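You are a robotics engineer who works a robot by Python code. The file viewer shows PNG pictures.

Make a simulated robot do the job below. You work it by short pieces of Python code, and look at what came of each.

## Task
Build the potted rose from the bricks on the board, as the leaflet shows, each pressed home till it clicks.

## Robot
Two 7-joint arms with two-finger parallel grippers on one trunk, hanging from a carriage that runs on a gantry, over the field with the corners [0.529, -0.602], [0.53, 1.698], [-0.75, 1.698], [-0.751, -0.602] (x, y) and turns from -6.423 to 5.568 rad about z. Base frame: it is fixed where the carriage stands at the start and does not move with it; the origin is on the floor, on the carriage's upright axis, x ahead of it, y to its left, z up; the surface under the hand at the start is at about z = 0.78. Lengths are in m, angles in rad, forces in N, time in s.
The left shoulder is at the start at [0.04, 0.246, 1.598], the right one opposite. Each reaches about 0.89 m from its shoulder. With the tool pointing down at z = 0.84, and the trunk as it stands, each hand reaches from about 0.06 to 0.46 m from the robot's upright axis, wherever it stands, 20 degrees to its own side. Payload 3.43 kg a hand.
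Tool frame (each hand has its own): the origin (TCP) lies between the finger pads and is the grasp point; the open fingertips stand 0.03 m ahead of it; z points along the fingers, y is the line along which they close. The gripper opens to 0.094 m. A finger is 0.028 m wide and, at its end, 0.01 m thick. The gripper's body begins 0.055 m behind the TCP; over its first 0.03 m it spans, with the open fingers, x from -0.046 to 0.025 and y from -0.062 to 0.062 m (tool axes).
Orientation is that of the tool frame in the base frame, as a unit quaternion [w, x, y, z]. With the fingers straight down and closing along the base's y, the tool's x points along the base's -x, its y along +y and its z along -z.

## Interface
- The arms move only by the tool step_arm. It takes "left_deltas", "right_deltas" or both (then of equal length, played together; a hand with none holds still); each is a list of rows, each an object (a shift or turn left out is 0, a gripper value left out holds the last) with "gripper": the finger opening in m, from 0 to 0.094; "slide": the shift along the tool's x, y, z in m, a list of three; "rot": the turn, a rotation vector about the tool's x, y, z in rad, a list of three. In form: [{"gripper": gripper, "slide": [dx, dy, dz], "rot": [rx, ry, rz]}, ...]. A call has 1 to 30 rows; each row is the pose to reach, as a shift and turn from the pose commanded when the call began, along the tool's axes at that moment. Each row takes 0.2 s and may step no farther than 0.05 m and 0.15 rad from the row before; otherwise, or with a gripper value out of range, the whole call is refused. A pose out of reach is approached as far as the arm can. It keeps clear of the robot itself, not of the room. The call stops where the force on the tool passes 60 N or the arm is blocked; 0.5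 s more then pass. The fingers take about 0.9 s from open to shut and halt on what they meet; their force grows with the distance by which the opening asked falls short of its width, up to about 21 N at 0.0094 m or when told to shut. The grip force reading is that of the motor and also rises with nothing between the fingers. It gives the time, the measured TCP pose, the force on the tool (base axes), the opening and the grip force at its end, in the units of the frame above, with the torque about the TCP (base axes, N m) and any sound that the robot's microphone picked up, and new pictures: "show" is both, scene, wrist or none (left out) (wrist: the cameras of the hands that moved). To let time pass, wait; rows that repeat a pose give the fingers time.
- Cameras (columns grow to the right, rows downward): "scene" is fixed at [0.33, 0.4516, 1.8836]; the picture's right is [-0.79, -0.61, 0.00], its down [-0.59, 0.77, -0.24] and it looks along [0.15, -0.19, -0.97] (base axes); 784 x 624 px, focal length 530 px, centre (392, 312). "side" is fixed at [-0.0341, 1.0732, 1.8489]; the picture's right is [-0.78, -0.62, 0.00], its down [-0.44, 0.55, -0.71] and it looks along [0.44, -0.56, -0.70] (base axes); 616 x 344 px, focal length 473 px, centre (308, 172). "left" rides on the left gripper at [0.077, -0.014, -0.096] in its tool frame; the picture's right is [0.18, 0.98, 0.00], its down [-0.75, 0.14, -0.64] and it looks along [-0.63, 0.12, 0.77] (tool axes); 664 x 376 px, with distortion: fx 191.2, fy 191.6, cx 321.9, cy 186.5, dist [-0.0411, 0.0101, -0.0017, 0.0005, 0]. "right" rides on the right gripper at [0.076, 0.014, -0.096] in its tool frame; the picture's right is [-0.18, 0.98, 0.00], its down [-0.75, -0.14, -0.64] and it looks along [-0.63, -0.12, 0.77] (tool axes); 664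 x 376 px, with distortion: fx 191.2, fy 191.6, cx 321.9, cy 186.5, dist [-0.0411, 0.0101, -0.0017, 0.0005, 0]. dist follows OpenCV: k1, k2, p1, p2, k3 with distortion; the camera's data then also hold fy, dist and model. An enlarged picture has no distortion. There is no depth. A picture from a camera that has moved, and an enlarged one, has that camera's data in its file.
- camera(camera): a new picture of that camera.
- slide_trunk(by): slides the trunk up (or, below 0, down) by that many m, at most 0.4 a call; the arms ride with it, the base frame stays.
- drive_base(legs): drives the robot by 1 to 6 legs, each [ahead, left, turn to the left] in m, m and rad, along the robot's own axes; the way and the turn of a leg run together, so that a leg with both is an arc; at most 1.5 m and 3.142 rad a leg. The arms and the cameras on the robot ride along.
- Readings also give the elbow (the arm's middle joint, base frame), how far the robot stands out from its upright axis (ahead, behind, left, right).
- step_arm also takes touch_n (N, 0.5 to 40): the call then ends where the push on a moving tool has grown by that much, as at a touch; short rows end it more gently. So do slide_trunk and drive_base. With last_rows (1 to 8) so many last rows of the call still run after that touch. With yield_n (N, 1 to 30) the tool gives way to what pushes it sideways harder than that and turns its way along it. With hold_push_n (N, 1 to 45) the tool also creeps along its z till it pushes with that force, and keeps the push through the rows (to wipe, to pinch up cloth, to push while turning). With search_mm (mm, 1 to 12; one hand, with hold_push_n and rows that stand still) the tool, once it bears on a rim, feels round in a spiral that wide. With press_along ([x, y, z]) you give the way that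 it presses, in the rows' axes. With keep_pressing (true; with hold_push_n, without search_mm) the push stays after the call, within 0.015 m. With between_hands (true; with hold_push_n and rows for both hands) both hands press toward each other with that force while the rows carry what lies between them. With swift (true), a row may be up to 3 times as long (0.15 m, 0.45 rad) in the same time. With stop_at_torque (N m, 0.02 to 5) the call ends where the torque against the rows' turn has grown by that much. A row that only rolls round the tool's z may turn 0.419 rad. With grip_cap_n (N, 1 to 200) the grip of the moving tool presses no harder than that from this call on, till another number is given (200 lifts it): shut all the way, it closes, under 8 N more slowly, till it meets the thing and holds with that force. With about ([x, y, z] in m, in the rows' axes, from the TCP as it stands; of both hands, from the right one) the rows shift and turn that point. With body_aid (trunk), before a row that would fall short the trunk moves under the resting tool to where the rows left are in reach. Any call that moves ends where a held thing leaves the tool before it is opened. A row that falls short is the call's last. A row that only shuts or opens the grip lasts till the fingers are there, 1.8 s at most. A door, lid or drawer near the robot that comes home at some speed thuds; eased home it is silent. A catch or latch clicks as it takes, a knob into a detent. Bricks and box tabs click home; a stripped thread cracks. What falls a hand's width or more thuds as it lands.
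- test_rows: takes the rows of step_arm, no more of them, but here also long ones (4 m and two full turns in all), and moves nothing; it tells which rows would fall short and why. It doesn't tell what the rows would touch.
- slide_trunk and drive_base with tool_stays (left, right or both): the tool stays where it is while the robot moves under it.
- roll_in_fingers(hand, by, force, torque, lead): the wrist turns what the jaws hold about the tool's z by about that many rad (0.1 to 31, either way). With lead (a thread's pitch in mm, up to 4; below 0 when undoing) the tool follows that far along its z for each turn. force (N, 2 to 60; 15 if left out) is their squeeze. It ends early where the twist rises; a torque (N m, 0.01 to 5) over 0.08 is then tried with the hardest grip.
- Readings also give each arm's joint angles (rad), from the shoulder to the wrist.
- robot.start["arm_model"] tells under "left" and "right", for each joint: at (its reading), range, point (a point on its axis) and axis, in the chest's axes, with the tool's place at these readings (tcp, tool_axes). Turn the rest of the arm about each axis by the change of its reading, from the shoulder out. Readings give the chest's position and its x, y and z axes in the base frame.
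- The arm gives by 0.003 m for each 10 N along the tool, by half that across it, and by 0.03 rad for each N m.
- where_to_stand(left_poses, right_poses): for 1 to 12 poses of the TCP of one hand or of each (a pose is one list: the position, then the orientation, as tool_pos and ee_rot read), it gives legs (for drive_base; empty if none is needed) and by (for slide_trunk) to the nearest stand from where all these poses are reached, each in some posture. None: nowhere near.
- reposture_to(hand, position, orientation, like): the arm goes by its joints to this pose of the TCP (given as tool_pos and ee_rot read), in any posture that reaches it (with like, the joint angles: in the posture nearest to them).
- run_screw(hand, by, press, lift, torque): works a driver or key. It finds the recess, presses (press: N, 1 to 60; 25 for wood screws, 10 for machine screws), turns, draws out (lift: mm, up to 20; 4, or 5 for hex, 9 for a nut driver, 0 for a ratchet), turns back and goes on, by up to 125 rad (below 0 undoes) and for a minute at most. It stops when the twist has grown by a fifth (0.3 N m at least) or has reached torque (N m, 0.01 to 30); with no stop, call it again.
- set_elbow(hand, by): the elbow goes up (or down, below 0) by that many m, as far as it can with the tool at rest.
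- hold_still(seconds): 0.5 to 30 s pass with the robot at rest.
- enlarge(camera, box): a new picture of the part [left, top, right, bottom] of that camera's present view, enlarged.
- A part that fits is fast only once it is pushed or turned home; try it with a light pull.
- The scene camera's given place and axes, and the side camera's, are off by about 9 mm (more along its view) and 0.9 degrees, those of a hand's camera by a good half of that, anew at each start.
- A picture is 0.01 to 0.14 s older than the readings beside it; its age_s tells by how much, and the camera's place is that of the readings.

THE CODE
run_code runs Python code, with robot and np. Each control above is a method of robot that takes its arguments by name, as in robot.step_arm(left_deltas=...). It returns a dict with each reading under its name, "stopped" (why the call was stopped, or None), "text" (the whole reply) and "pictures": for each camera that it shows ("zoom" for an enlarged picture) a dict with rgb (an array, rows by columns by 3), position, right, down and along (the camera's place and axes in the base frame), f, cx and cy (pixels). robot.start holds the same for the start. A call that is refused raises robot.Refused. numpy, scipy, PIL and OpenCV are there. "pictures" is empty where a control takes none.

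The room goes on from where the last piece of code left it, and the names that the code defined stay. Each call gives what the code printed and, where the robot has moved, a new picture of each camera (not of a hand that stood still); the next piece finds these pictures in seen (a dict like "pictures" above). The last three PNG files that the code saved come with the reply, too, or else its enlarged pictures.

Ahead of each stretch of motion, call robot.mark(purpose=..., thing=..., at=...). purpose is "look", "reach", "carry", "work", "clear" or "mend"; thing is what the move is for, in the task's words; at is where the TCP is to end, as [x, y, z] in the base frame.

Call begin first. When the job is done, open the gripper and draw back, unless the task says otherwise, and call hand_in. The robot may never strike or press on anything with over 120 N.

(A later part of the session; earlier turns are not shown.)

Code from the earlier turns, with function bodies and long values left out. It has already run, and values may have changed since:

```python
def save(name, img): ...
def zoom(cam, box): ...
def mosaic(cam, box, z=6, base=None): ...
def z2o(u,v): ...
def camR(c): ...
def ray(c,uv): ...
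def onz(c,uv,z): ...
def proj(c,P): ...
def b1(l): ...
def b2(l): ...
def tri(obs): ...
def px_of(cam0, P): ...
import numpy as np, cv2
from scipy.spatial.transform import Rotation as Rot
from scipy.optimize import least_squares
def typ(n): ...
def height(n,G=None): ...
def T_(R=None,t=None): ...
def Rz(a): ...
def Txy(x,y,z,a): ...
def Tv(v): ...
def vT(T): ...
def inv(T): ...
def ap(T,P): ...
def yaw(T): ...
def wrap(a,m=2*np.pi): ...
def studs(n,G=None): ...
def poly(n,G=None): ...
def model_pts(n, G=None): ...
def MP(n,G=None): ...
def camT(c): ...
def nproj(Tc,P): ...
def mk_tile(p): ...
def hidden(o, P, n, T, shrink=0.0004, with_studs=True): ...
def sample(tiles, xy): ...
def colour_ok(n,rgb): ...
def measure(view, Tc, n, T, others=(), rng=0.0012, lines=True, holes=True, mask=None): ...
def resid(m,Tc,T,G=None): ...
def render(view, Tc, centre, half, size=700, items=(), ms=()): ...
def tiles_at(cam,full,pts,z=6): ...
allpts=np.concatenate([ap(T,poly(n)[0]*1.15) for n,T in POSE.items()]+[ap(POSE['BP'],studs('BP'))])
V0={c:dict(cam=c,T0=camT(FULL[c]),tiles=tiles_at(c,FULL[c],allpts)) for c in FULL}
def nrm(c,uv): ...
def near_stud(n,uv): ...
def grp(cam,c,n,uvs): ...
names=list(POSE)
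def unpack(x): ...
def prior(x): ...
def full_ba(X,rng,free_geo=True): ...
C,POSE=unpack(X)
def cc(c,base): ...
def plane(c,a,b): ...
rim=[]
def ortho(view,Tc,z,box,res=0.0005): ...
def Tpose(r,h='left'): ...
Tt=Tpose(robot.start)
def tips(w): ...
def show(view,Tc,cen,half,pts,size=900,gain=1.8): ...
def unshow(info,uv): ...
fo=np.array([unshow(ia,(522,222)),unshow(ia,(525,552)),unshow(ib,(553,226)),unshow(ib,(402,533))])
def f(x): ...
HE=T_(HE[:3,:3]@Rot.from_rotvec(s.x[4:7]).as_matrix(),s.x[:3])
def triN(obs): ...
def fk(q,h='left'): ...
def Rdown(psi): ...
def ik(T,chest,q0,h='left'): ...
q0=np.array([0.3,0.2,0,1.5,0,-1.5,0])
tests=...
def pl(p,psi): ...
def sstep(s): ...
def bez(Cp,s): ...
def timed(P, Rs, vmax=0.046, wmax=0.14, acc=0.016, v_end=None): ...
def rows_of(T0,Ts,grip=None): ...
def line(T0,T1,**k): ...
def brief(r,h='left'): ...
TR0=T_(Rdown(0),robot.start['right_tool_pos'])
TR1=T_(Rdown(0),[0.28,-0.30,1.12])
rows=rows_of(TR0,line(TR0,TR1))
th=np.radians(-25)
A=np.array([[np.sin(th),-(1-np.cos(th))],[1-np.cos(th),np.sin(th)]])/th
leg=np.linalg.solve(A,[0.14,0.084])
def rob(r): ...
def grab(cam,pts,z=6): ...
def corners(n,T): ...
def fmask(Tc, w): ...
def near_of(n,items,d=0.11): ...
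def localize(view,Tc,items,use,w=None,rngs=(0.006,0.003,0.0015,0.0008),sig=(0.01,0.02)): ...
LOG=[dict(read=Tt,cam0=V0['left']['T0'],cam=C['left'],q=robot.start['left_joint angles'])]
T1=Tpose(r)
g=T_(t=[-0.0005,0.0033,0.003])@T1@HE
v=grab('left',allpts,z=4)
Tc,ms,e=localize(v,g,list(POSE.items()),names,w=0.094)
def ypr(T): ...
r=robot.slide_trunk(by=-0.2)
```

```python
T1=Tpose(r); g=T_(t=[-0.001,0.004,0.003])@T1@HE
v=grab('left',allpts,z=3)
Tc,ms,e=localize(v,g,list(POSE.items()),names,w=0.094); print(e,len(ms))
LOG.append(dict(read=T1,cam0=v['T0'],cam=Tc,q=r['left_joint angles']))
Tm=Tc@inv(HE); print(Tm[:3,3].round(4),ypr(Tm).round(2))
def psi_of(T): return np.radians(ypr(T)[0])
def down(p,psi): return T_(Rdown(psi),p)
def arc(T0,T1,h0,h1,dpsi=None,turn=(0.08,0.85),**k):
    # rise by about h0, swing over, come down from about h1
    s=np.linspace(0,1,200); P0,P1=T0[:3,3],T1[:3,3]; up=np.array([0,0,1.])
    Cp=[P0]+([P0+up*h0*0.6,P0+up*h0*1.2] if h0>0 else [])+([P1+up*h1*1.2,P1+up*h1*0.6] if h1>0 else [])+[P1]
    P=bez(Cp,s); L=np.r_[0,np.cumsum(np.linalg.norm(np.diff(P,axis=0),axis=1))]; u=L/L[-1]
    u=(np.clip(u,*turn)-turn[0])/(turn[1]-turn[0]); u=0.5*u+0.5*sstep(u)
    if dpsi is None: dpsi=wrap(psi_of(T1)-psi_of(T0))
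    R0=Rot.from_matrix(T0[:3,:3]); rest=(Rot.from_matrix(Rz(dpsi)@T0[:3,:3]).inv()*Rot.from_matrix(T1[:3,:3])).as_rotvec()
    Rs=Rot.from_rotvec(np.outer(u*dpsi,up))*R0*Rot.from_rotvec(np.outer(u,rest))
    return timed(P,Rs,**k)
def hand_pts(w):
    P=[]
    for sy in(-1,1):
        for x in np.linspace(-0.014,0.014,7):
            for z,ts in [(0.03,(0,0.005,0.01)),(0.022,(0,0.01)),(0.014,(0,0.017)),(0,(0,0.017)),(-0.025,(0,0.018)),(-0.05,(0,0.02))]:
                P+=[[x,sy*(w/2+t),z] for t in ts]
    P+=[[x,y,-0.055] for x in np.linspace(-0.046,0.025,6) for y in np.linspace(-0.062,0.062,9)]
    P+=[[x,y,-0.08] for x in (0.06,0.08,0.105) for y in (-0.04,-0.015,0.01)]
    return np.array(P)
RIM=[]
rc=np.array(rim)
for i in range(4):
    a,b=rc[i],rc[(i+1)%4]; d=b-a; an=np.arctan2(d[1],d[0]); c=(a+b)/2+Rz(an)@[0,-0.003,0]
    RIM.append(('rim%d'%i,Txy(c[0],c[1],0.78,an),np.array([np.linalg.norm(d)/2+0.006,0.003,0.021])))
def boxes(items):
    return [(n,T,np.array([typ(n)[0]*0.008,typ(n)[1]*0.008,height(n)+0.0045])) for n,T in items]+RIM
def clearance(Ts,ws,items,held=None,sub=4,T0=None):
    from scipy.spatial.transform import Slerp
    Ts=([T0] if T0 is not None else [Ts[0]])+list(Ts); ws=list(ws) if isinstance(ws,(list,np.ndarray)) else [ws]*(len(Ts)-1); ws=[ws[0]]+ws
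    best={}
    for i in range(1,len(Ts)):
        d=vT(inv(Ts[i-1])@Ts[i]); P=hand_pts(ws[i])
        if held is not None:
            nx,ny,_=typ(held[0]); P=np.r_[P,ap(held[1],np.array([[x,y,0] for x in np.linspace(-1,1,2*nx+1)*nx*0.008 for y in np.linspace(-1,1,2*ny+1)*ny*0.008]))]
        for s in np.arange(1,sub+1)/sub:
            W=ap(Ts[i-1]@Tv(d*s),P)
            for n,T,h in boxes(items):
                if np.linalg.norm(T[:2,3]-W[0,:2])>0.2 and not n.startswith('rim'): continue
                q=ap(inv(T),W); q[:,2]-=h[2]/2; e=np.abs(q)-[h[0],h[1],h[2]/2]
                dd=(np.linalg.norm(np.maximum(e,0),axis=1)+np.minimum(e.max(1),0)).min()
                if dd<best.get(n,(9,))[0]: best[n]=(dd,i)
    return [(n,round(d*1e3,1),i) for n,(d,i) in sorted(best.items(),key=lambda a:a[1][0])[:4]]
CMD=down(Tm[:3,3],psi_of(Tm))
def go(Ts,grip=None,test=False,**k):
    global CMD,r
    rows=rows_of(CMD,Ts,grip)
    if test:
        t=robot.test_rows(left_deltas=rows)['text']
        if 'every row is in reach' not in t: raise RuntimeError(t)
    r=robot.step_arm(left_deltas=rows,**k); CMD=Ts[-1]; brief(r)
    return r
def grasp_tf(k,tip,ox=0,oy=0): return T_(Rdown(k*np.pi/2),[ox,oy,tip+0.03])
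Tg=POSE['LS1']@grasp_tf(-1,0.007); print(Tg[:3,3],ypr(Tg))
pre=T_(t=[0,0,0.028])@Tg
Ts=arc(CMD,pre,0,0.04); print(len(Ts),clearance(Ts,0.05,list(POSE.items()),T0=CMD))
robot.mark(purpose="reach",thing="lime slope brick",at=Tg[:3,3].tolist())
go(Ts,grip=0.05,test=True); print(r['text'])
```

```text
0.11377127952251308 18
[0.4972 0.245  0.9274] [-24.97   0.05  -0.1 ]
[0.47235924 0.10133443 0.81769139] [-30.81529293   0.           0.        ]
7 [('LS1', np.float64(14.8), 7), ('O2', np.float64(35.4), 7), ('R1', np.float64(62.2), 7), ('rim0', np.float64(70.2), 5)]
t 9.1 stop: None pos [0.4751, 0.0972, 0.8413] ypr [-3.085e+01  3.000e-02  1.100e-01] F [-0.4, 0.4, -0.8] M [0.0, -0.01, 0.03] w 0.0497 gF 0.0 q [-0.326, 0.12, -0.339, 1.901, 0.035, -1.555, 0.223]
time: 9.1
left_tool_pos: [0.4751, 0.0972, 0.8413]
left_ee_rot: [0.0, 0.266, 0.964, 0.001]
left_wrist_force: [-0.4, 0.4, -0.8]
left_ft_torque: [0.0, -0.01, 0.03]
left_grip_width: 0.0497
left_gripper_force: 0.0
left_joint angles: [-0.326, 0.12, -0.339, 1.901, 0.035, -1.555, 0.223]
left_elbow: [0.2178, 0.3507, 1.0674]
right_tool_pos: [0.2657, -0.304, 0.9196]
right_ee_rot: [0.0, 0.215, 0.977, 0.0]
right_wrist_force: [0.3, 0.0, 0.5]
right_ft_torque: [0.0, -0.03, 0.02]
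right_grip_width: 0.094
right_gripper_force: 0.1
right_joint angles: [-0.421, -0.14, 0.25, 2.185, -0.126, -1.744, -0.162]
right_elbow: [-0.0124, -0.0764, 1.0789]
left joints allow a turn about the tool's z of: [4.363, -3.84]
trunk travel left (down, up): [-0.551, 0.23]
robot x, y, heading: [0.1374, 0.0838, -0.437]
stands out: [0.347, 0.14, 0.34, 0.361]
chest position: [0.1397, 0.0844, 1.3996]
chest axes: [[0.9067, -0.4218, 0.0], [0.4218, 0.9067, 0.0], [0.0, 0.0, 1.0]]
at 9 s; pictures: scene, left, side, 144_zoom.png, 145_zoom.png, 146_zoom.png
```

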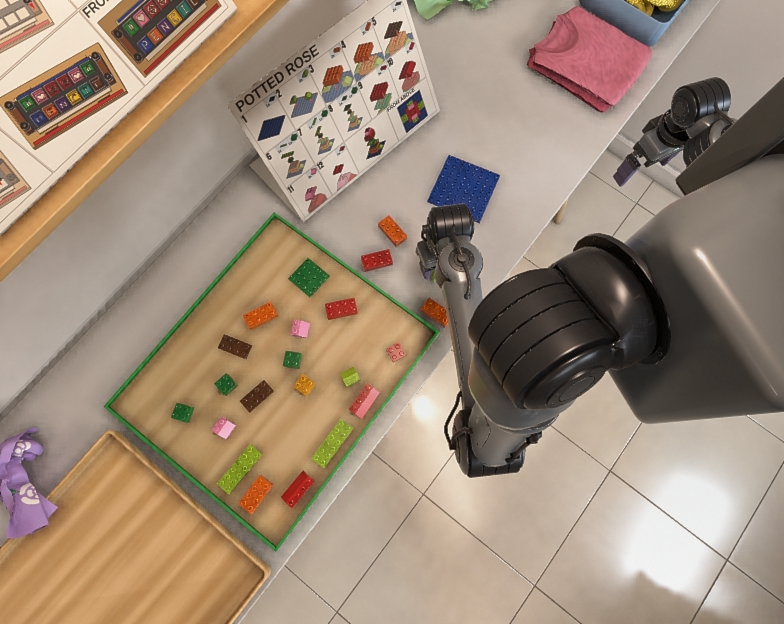

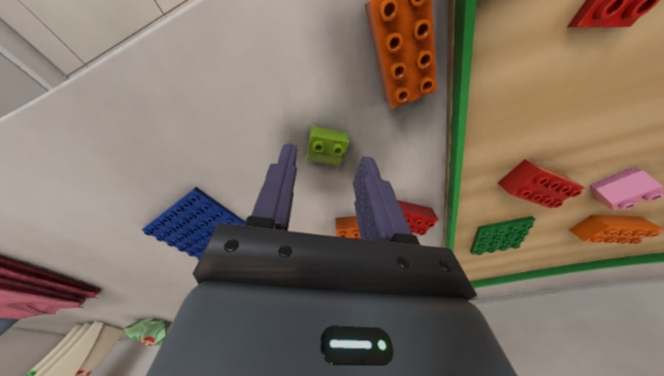

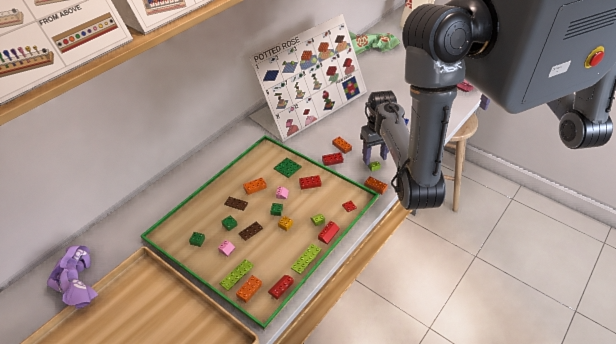

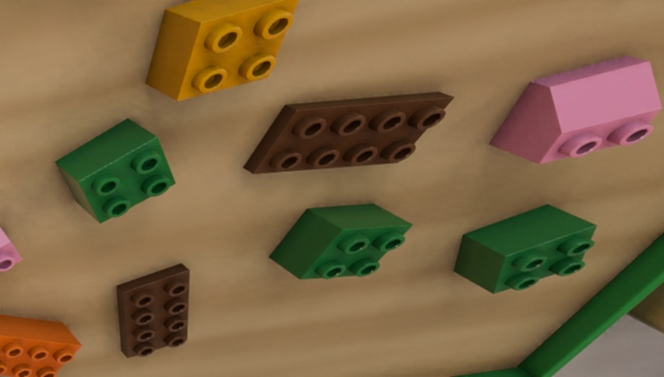

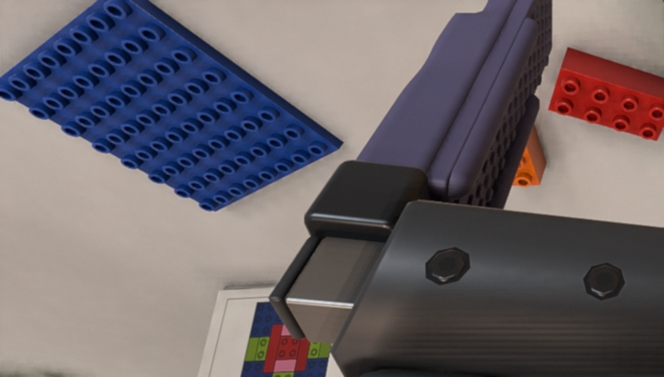

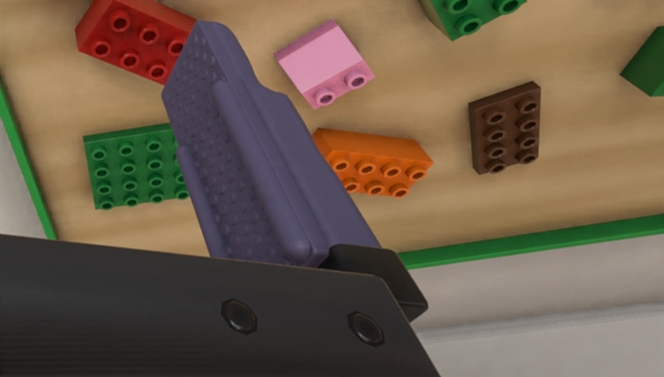

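```python
def look(use,w,z=4,guess=None,extra=None,rngs=(0.004,0.002,0.001,0.0007),log=True):
    g=(CMD if guess is None else guess)@HE
    pts=np.concatenate([corners(n,POSE[n]) for n in use]+([extra] if extra is not None else []))
    v=grab('left',pts,z=z)
    Tc,ms,e=localize(v,g,list(POSE.items()),use,w=w,rngs=rngs)
    Tm=Tc@inv(HE); v['Tc']=Tc
    print('look: med %.3f mm, %d bricks'%(e,len(ms)),'tool',Tm[:3,3].round(4),ypr(Tm).round(2),'minus CMD mm',((Tm[:3,3]-CMD[:3,3])*1e3).round(2),'yaw %.2f'%np.degrees(wrap(psi_of(Tm)-psi_of(CMD))),'minus read',((Tm[:3,3]-Tpose(r)[:3,3])*1e3).round(1))
    if log: LOG.append(dict(read=Tpose(r),cam0=v['T0'],cam=Tc,q=r['left_joint angles'],cmd=CMD.copy()))
    return v,Tm,ms
v,Tm,ms=look(['LS1','O2','R2','BP','G44','R1'],0.05,z=4,extra=ap(CMD,tips(0.05)))
a,ia=show(v,v['Tc'],ap(Tm,[0,0,0.035]),0.05,ap(Tm,tips(0.0497)),1100,1.4)
save('t.png',np.hstack([a,render(v,v['Tc'],POSE['LS1'][:3,3],0.05,1100,list(POSE.items()),ms)]))
```

```text
look: med 0.058 mm, 6 bricks tool [0.472  0.1016 0.8452] [-3.083e+01  1.000e-01  3.000e-02] minus CMD mm [-0.32  0.29 -0.45] yaw -0.02 minus read [-3.1  4.4  3.9]
at 9 s; pictures: none, as the robot has not moved
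```

View /workdir/runs/start0/t.png

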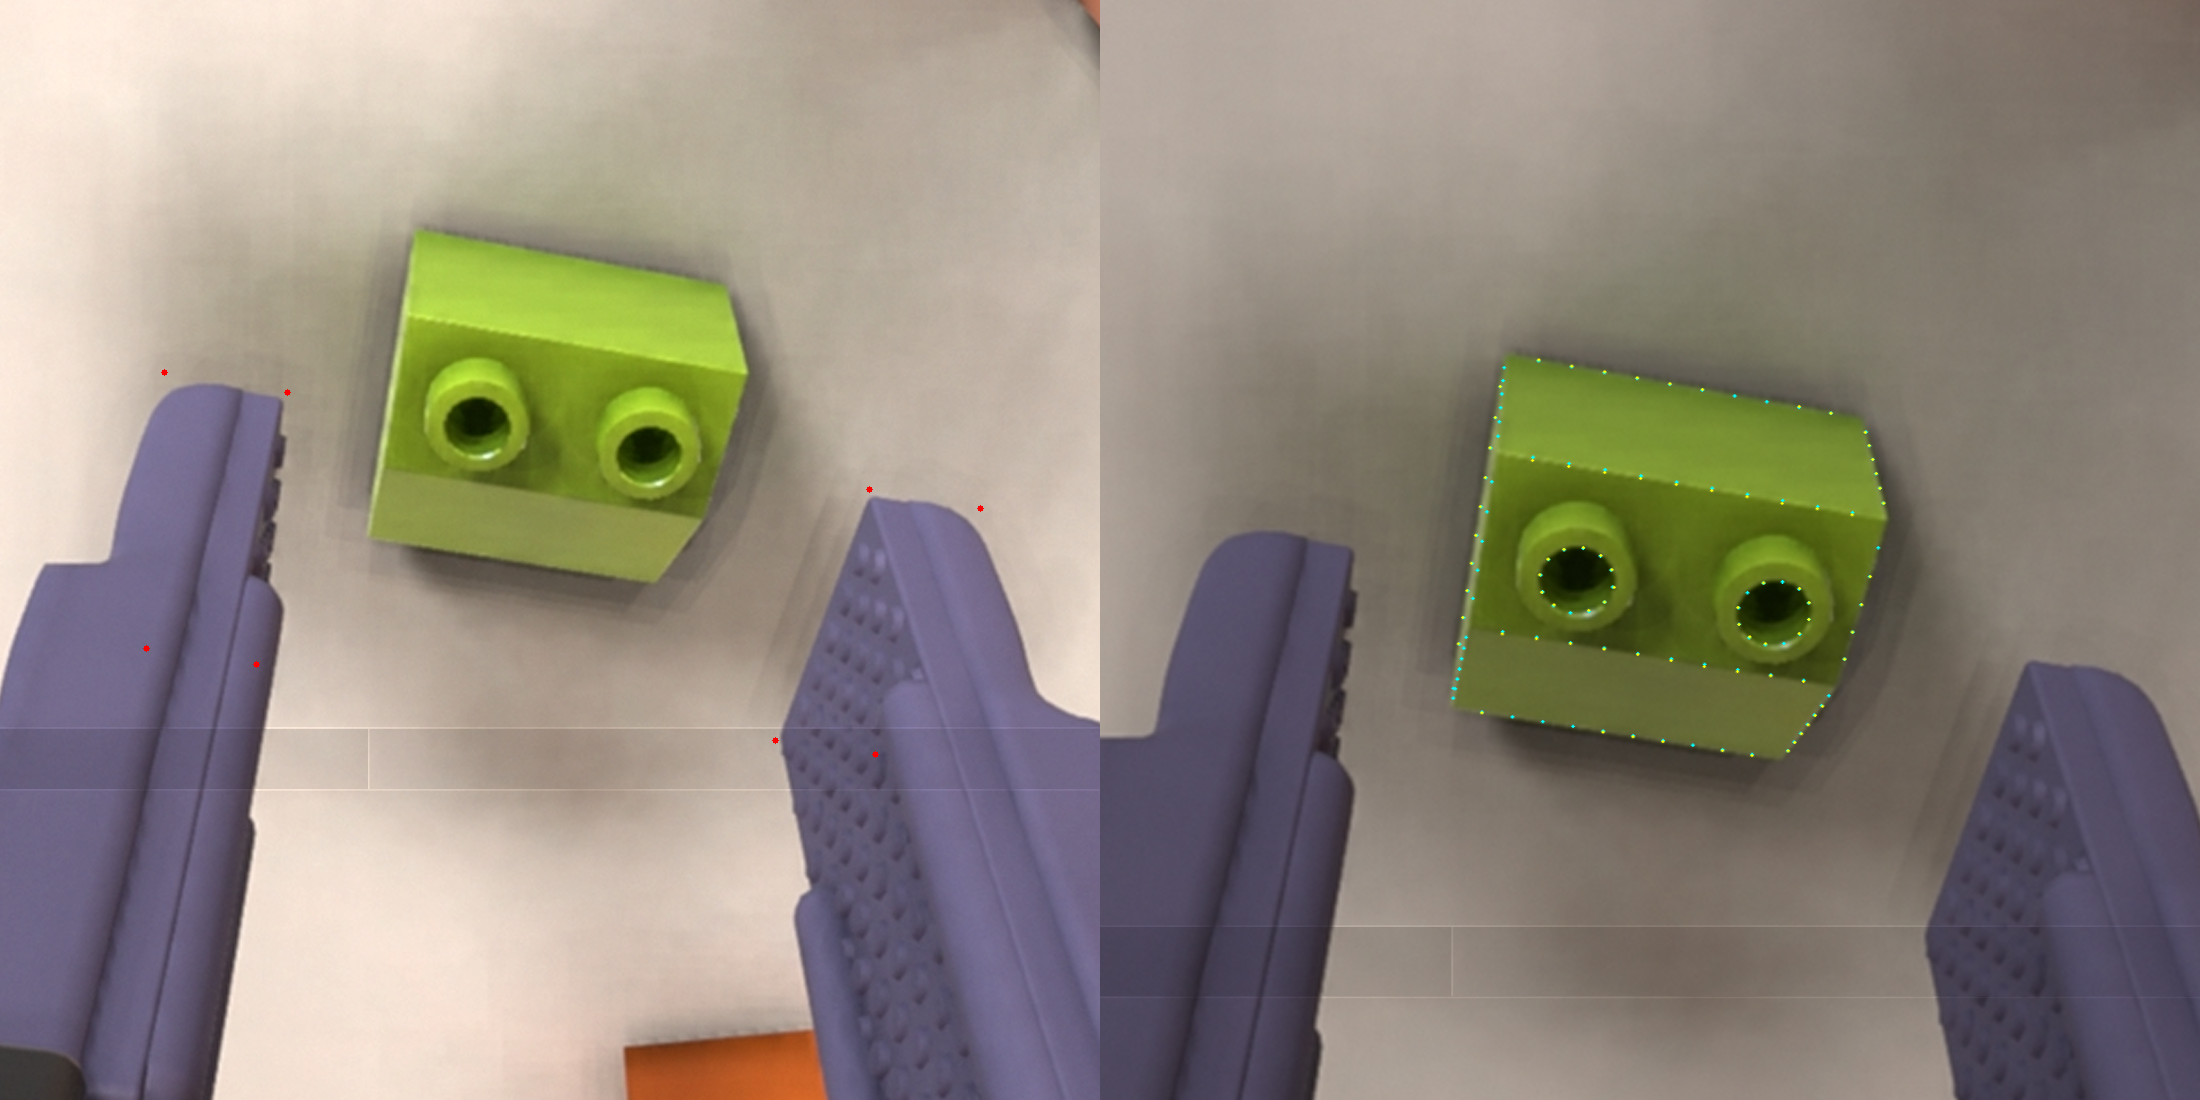

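```python
fo2=np.array([unshow(ia,(282,398)),unshow(ia,(874,497)),unshow(ia,(782,745))])
P=ap(Tm,tips(0.0497)); vs=grab('side',np.r_[P,corners('LS1',POSE['LS1'])])
c_,ic=show(vs,C['side'],ap(Tm,[0,0,0.03]),0.05,P,1100,1.5)
save('t.png',c_)
def f(x):
    T=T_(HE[:3,:3],x[:3]); a=x[3]; e=x[4]
    P=np.array([[a,-0.047-e,0.03],[-a,-0.047-e,0.03],[a,0.047+e,0.03],[-a,0.047+e,0.03],[a,-0.025-e,0.03],[a,0.025+e,0.03],[-a,0.025+e,0.03]])
    return ((nproj(T,P)-np.r_[fo,fo2]).ravel()/0.001)
s=least_squares(f,np.r_[HE[:3,3],0.014,0],x_scale=0.001); print(s.x.round(4),s.fun.round(2))
robot.camera(camera='left');
```

```text
[ 0.0838 -0.0205 -0.099   0.0138  0.0008] [ 1.06 -0.09 -0.93  1.86  0.33 -0.28  0.03  1.79 -0.54  0.38 -0.32 -0.08
  0.33 -3.67]
at 9 s; pictures: t.png
```

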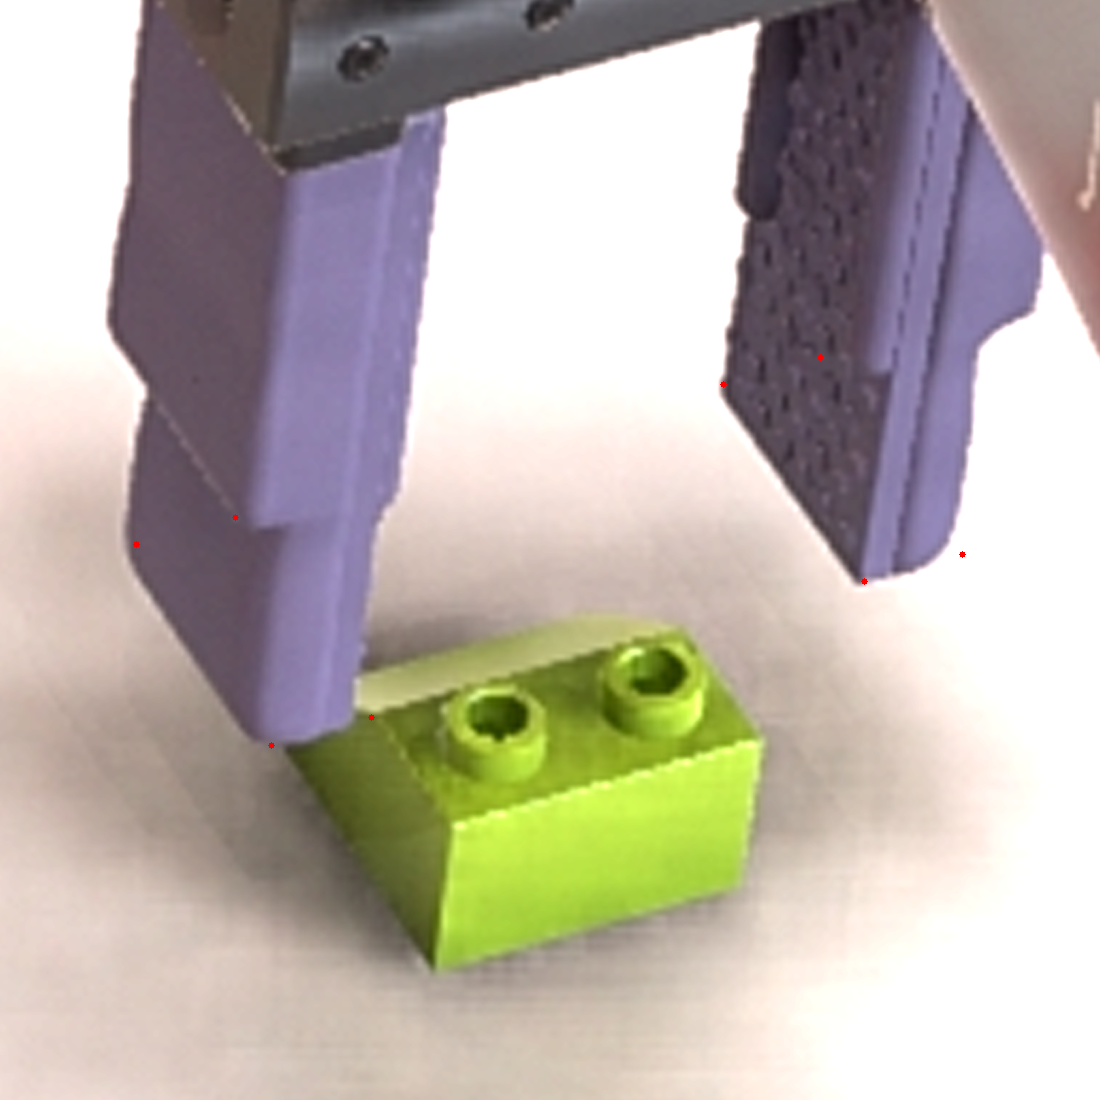

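View /workdir/runs/start0/t.png

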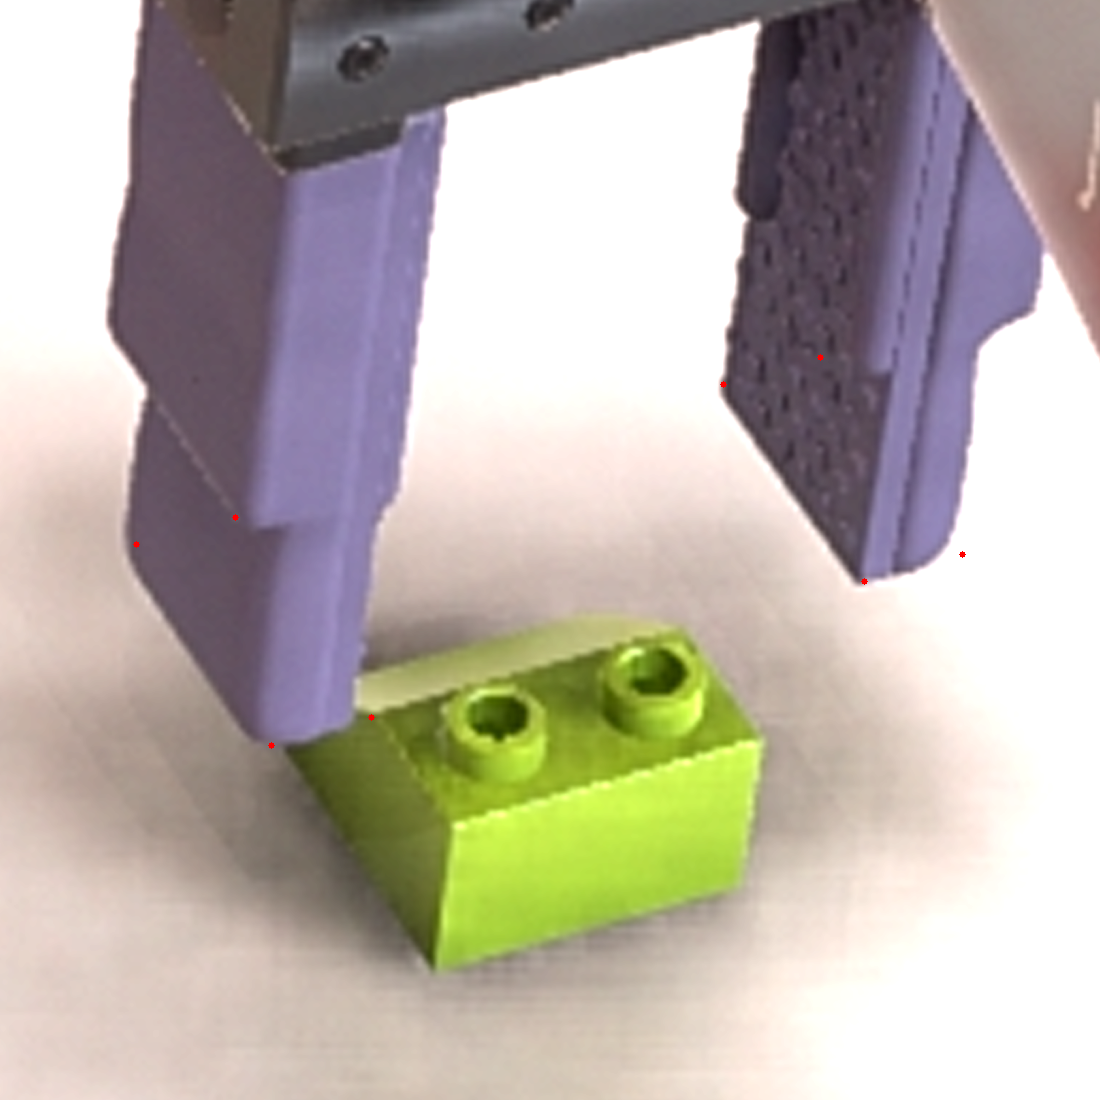

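```python
HE[:3,3]=[0.0831,-0.0203,-0.0980]
Tm=v['Tc']@inv(HE); CMD=down(Tm[:3,3],psi_of(CMD))
Ts=line(CMD,Tg,acc=0.008); print(len(Ts))
go(Ts+[Tg,Tg],grip=[0.05]*(len(Ts)+1)+[0.0]); print(r['text'][:400])
def fit_held(view,n,H0,w,rngs=(0.002,0.001,0.0006),others=(),Tc=None,sig=(0.003,0.05)):
    # pose of the held brick in the tool frame
    Tt_=np.eye(4) if Tc is None else Tc@inv(HE); Tc=Tt_@HE; H=H0.copy()
    for rng in rngs:
        m=measure(view,Tc,n,Tt_@H,others,rng=rng,holes=rng<0.0016,mask=fmask(Tc,w)); k=max(1,rng/0.001)
        s=least_squares(lambda x:np.r_[rob(resid(m,Tc,Tt_@H@Tv(x))/k),vT(inv(H0)@H@Tv(x))/np.repeat(sig,3)],np.zeros(6),x_scale=0.001); H=H@Tv(s.x)
    e=np.median(np.abs(resid(m,Tc,Tt_@H)*m['sig']*m['z']))*1e3
    return H,m,e
H0=inv(grasp_tf(-1,0.007))
v,Tm,ms=look(['O2','R2','BP','G44','R1'],0.032,z=4)
v['tiles']+=tiles_at('left',v['full'],corners('LS1',POSE['LS1']),6)
H,m,e=fit_held(v,'LS1',H0,0.032); d=vT(H@inv(H0)); print('held',e,len(m['idx']),((H[:3,3]-H0[:3,3])*1e3).round(2),np.degrees(d[3:]).round(2))
d=vT(inv(POSE['LS1'])@Tm@H); print('moved on table',(d[:3]*1e3).round(2),np.degrees(d[3:]).round(2))
save('t1.png',render(v,HE,H[:3,3]-[0,0,0.01],0.04,900,[('LS1',H)],[m]))
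```

```text
4
t 10.9 stop: None pos [0.4729, 0.0979, 0.8155] ypr [-3.085e+01  3.000e-02  1.100e-01] F [0.5, -0.4, 0.1] M [0.01, 0.0, 0.01] w 0.0307 gF 21.2 q [-0.318, 0.113, -0.339, 1.819, 0.033, -1.484, 0.222]
time: 10.9
left_tool_pos: [0.4729, 0.0979, 0.8155]
left_ee_rot: [0.0, 0.266, 0.964, 0.001]
left_wrist_force: [0.5, -0.4, 0.1]
left_mean force: [0.19, 0.05, -0.01]
left_ft_torque: [0.01, 0.0, 0.01]
left_grip_width: 0.0307
left_gripper_force: 21.2
left_joint angles: [-0.318, 0.113, -0.339, 1.819, 0.033, -1.484, 0.222]
left_elbow: [0.222, 0.3487, 1.0698]
right_tool_pos: [0.2657, -0.3035, 0.9192]
righ
look: med 0.044 mm, 4 bricks tool [0.4726 0.1011 0.8174] [-3.082e+01  8.000e-02 -2.000e-02] minus CMD mm [ 0.25 -0.2  -0.31] yaw -0.01 minus read [-0.3  3.2  1.9]
held 0.03340505309667362 66 [ 0.43 -0.05 -0.6 ] [ 0.11 -0.11  0.18]
moved on table [-0.1   0.17  0.29] [-0.03  0.13 -0.19]
at 11 s; pictures: scene, left, side, t1.png
```

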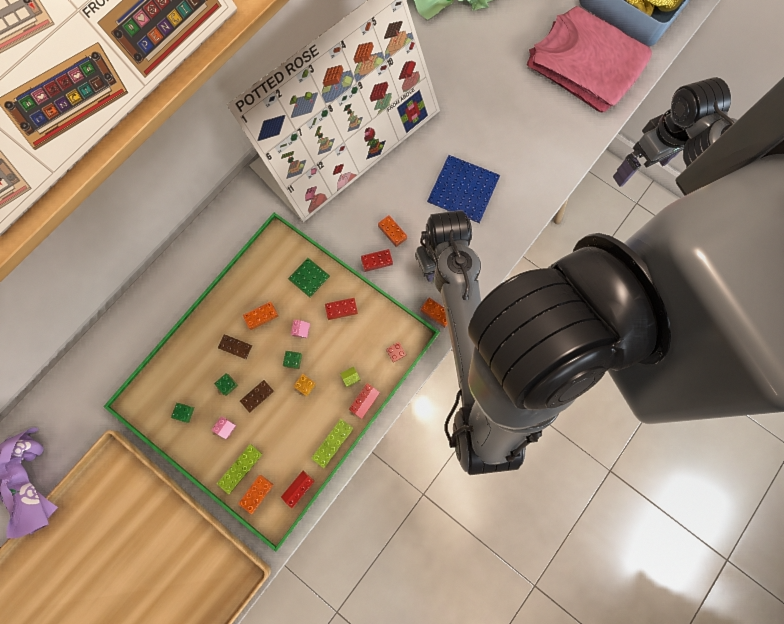

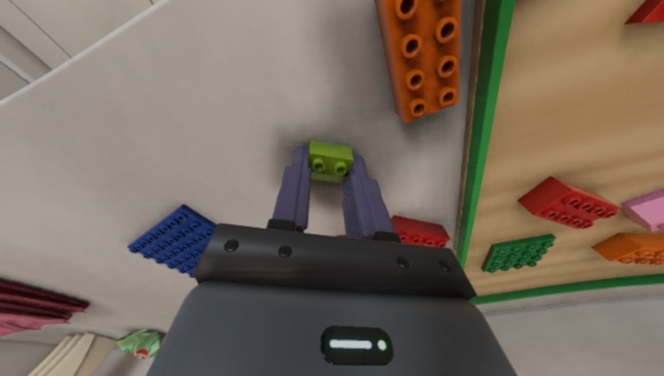

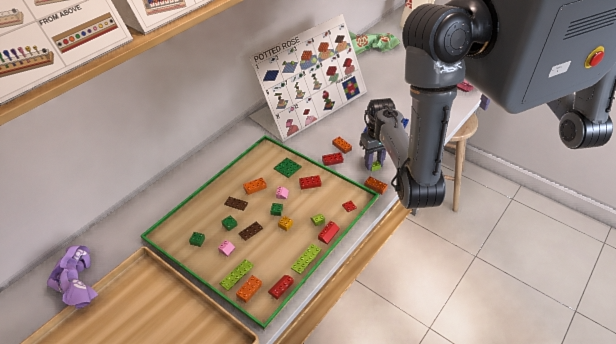

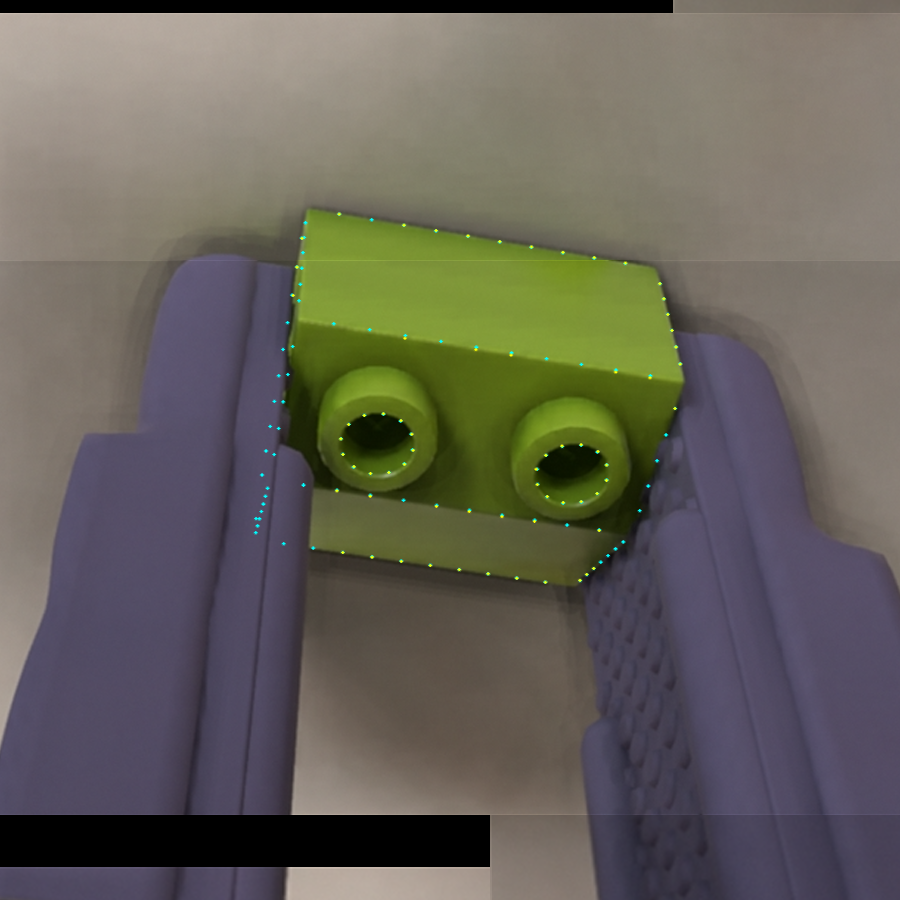

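```python
POSE['BP']=POSE['BP']@Txy(0,0,0,np.pi)
HB,HP=0.0192,0.0064; d90=np.pi/2
z1=HP; z2=z1+HB; z3=z2+HB; z4=z3+HP; z5=z4+HB+HP; z6=z5+HB+HP; z7=z6+HB+HP
LAY={'LS1':Txy(.048,0,z1,d90),'LS2':Txy(-.048,0,z1,-d90)}
BUILT=['BP']; REL={'BP':np.eye(4)}
def others(n): return [(m,T) for m,T in POSE.items() if m!=n]
def carry(n,H,h0,h1,hover=0.008,dpsi=None,w=0.032,dry=False,mid=None):
    Tp=POSE['BP']@LAY[n]@inv(H); Tp=down(Tp[:3,3],psi_of(Tp)); hv=T_(t=[0,0,hover])@Tp
    Ts=arc(CMD,hv,h0,h1,dpsi=dpsi,turn=(0.1,0.88),v_end=0.012)
    cl=clearance(Ts[1:-1],w,others(n),held=(n,H),T0=Ts[0]); print(len(Ts),'rows; top z %.3f'%max(T[2,3] for T in Ts),'turn %.0f'%np.degrees(dpsi if dpsi is not None else wrap(psi_of(hv)-psi_of(CMD))),cl)
    if dry: return Ts
    robot.mark(purpose="carry",thing=WORD[n if n in WORD else n[:-1]],at=Tp[:3,3].tolist())
    go(Ts+[Ts[-1]],test=True)
WORD={'LS':'lime slope brick','O':'orange brick','BR':'brown plate','G':'green stem brick','L':'lime leaf plate','G44':'green plate','R':'red brick','RS':'red slope brick','P':'pink slope brick','RP':'red top plate'}
def align(n,H,w,guess=None,pic=True,use=None,rngs=(0.003,0.0015,0.0008,0.0006),held_rngs=(0.0015,0.0008,0.0006)):
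    # camera against the built model, held brick against the camera
    G=CMD if guess is None else guess; use=use or BUILT
    pts=np.concatenate([corners(m,POSE[m]) for m in use]); v=grab('left',pts,z=3)
    v['tiles']+=tiles_at('left',v['full'],np.r_[corners(n,G@H),ap(G@H,poly(n)[0]*[1.3,1.3,0]-[0,0,0.02])],6)
    H,mh,eh=fit_held(v,n,H,w,rngs=held_rngs)
    Tc=G@HE
    for rng in rngs:
        items=[(m,POSE[m]) for m in BUILT]+[(n,Tc@inv(HE)@H)]
        Tc,ms,e=localize(v,Tc,items,use,w=w,rngs=(rng,))
    Tm=Tc@inv(HE); d=vT(inv(POSE['BP']@LAY[n])@Tm@H); E=inv(POSE['BP'])@Tm@H; dp=(E[:3,3]-LAY[n][:3,3])*1e3
    print('align: fits %.3f/%.3f mm n=%d/%d'%(e,eh,sum(len(m['idx']) for m in ms),len(mh['idx'])),'| brick off A,B,z mm',dp.round(2),'rot(A,B,z) deg',np.degrees(LAY[n][:3,:3]@d[3:]).round(2),'| tool-CMD',((Tm[:3,3]-CMD[:3,3])*1e3).round(2),(ypr(Tm)-ypr(CMD)).round(2),'| H',(H[:3,3]*1e3).round(2))
    v['Tc']=Tc
    if pic: save('al.png',render(v,Tc,(Tm@H)[:3,3],0.075,1000,[(m,POSE[m]) for m in BUILT]+[(n,Tm@H)],ms+[mh]))
    return v,Tm,H
carry('LS1',H,0.05,0.04)
v,Tm,H=align('LS1',H,0.032)
```

```text
11 rows; top z 0.867 turn 45 [('BP', np.float64(10.2), 9), ('O2', np.float64(38.8), 1), ('O1', np.float64(52.3), 3), ('R1', np.float64(63.4), 1)]
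t 14.0 stop: None pos [0.5935, -0.088, 0.8286] ypr [ 1.448e+01 -1.100e-01 -1.000e-02] F [-0.5, 0.8, -0.2] M [0.01, 0.0, 0.02] w 0.0306 gF 21.4 q [0.284, -0.164, -0.435, 1.138, 0.229, -1.459, 0.923]
align: fits 0.039/0.052 mm n=430/60 | brick off A,B,z mm [-0.81 -0.24  7.11] rot(A,B,z) deg [-0.43 -0.22 -0.21] | tool-CMD [-0.87 -0.19 -1.07] [-0.05 -0.18 -0.2 ] | H [ 0.52 -0.12 36.23]
at 14 s; pictures: scene, left, side, al.png
```

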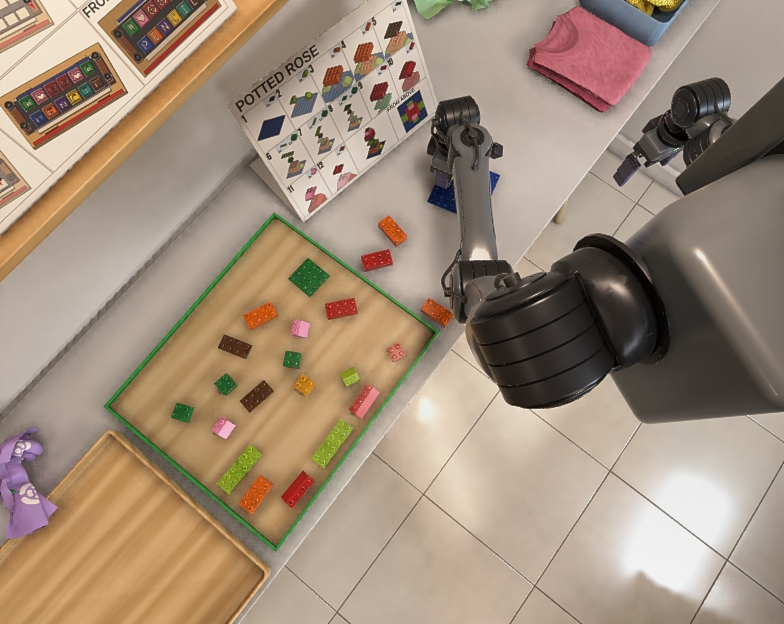

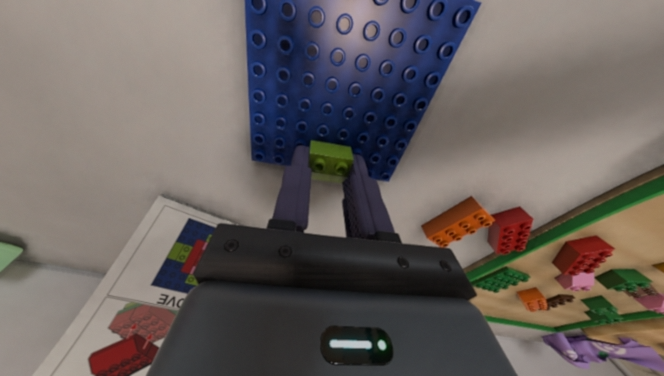

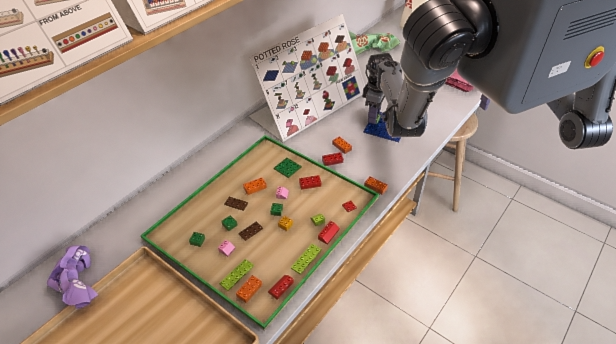

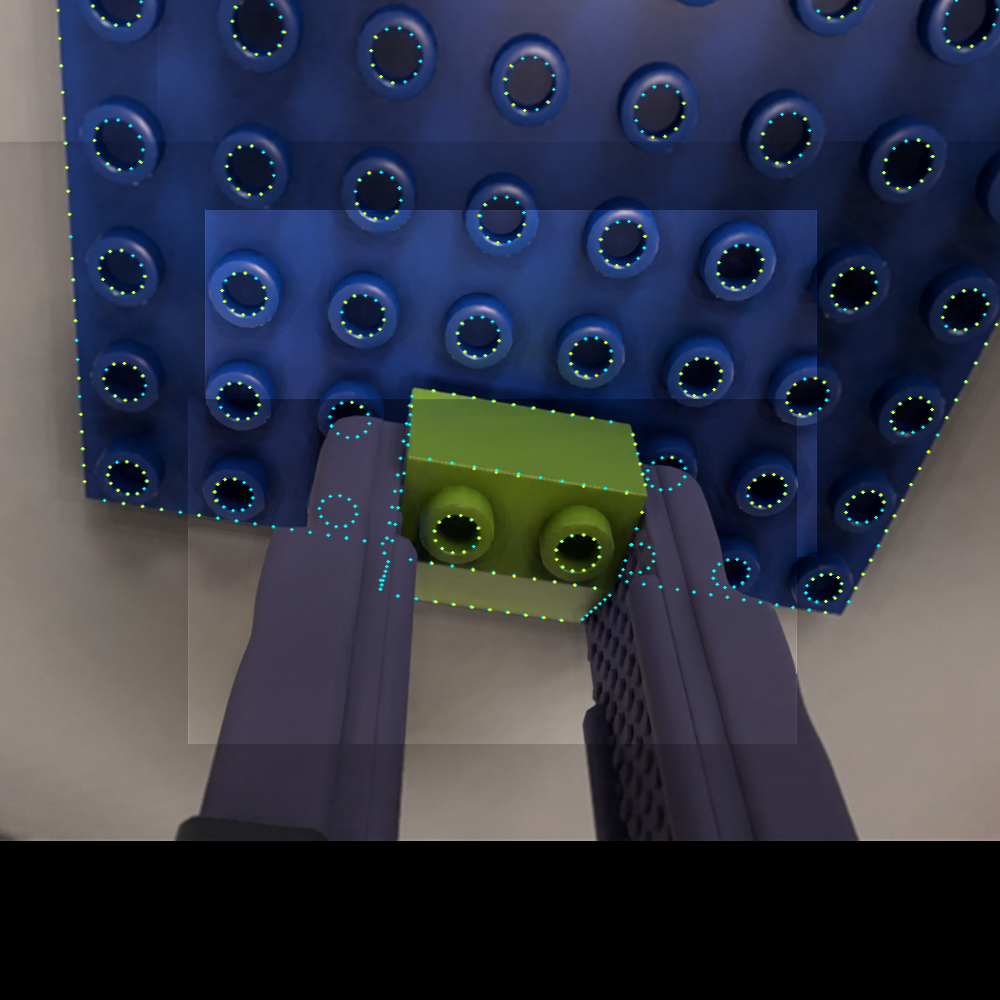

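```python
def aim(n,Tm,H,tilt=0.0):
    # commanded pose that puts the held brick home
    Tb=Tm@H; Td=POSE['BP']@LAY[n]; w=Rot.from_matrix(Td[:3,:3]@Tb[:3,:3].T).as_rotvec(); w[:2]*=tilt
    R=Rot.from_rotvec(w).as_matrix(); D=T_(R,Td[:3,3]-R@Tb[:3,3]); T=D@Tm
    return T_(R@CMD[:3,:3],CMD[:3,3]+T[:3,3]-Tm[:3,3])
def up(T,dz): return T_(t=[0,0,dz])@T
def sounds(r): return [l for l in r['text'].split('\n') if not l.startswith(('left_','right_','trunk travel','robot x','stands out','chest','left joints','time:','at '))]
Th=aim('LS1',Tm,H,0.5); print(Th[:3,3]-CMD[:3,3])
robot.mark(purpose="work",thing="lime slope brick",at=Th[:3,3].tolist())
go([up(Th,z) for z in (0.006,0.005,0.004,0.003,0.002,0.001,0,-0.001,-0.002)],touch_n=3); print(sounds(r), r.keys())
v,Tm,H=align('LS1',H,0.032,guess=up(POSE['BP']@LAY['LS1']@inv(H),0.002))
```

```text
[ 0.00082522  0.00031971 -0.00710562]
t 15.7 stop: stopped in row 6 (left hand): the force on the tool changed by as much as was asked; the commanded pose now lies on the row's line, as far along as the tool got pos [0.5944, -0.0896, 0.8263] ypr [14.95  0.07  0.36] F [-1.5, 0.0, -0.9] M [-0.01, 0.02, 0.02] w 0.0306 gF 21.5 q [0.295, -0.169, -0.429, 1.115, 0.232, -1.456, 0.927]
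["stopped in row 6 (left hand): the force on the tool changed by as much as was asked; the commanded pose now lies on the row's line, as far along as the tool got"] dict_keys(['stopped', 'text', 'time', 'left_tool_pos', 'left_ee_rot', 'left_wrist_force', 'left_ft_torque', 'left_grip_width', 'left_gripper_force', 'left_joint angles', 'left_elbow', 'right_tool_pos', 'right_ee_rot', 'right_wrist_force', 'right_ft_torque', 'right_grip_width', 'right_gripper_force', 'right_joint angles', 'right_elbow', "left joints allow a turn about the tool's z of", 'trunk travel left (down, up)', 'robot x, y, heading', 'stands out', 'chest position', 'chest axes', 'stopped in row 6 (left hand)', 'pictures'])
align: fits 0.037/0.061 mm n=440/61 | brick off A,B,z mm [ 0.26 -0.34  4.41] rot(A,B,z) deg [0.25 0.06 0.43] | tool-CMD [-0.52 -0.75  5.56] [ 0.2  -0.05  0.04] | H [3.900e-01 2.000e-02 3.645e+01]
at 16 s; pictures: scene, side, al.png
```

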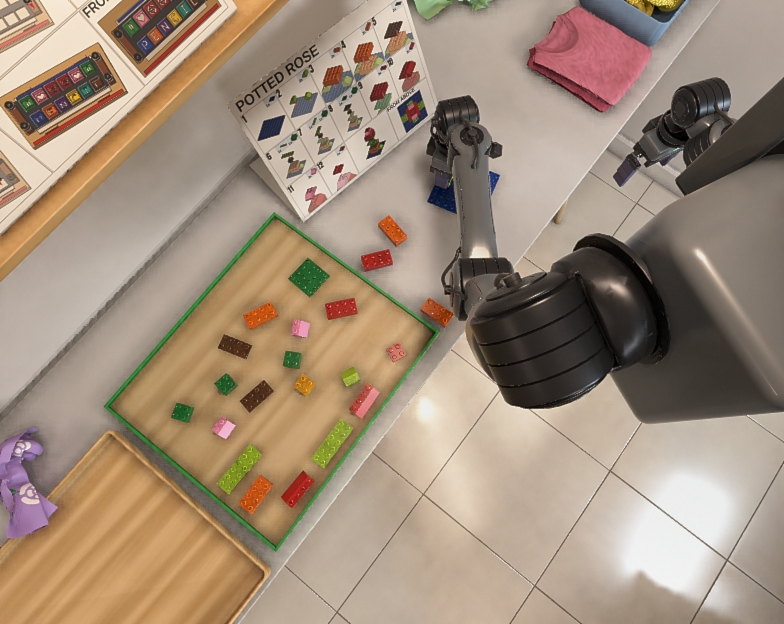

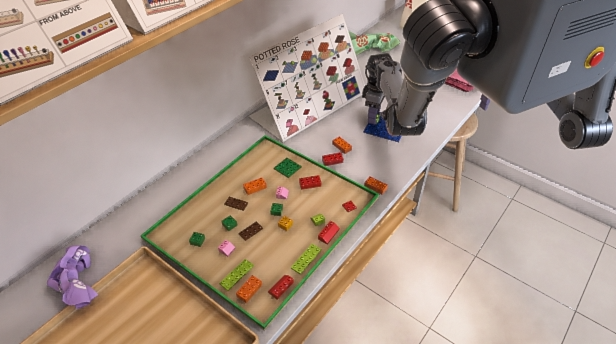

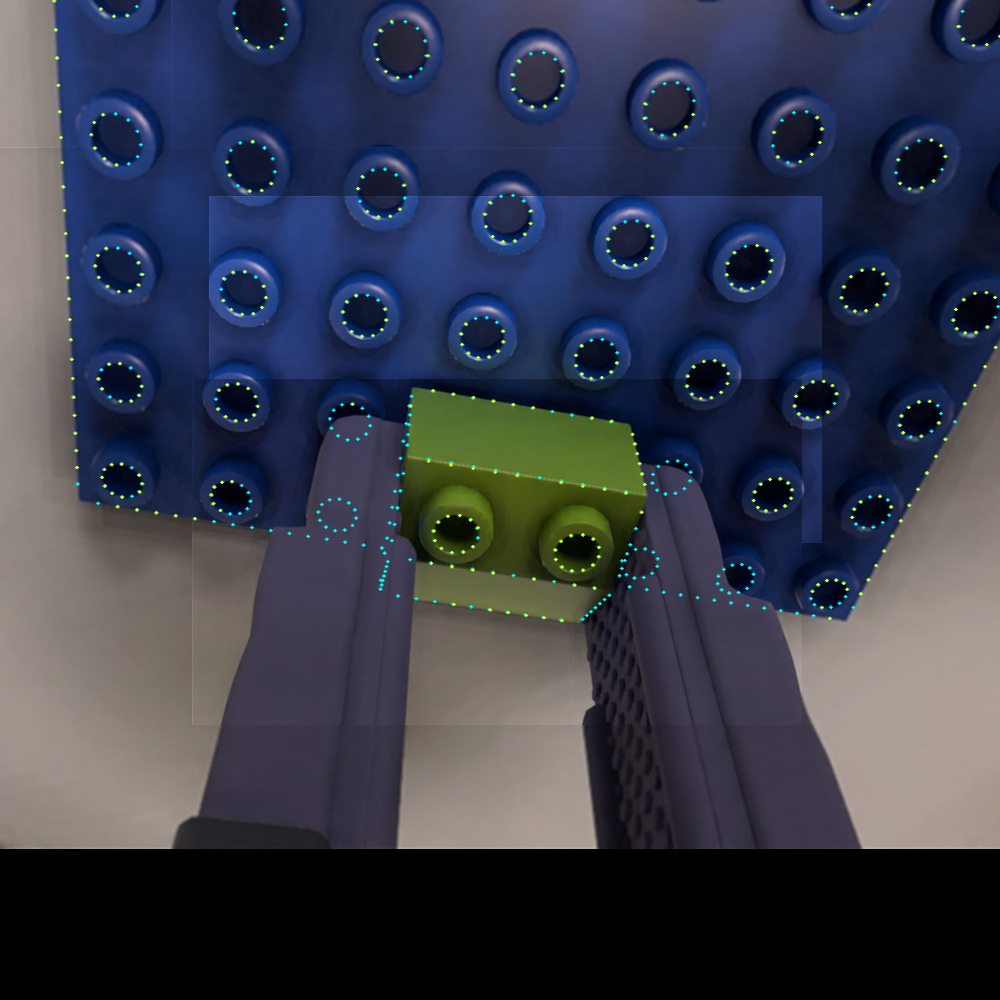

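```python
CMD=T_(CMD[:3,:3],Tm[:3,3])
go([CMD]*5,hold_push_n=20); print(sounds(r), r.get('left_mean force'))
v,Tm,H=align('LS1',H,0.032,guess=up(POSE['BP']@LAY['LS1']@inv(H),0.002))
```

```text
t 16.8 stop: None pos [0.5959, -0.0896, 0.822] ypr [14.93  0.07  0.36] F [-4.4, 4.2, 20.4] M [-0.02, 0.15, -0.03] w 0.0306 gF 21.4 q [0.302, -0.175, -0.424, 1.091, 0.229, -1.44, 0.925]
['heard: click'] [-2.86, 3.04, 13.82]
align: fits 0.037/0.063 mm n=438/61 | brick off A,B,z mm [-0.04  0.06  0.26] rot(A,B,z) deg [0.55 0.01 0.42] | tool-CMD [-0.4   0.07 -4.09] [-0.16  0.02  0.07] | H [ 0.27  0.24 36.52]
at 17 s; pictures: scene, left, side, al.png
```

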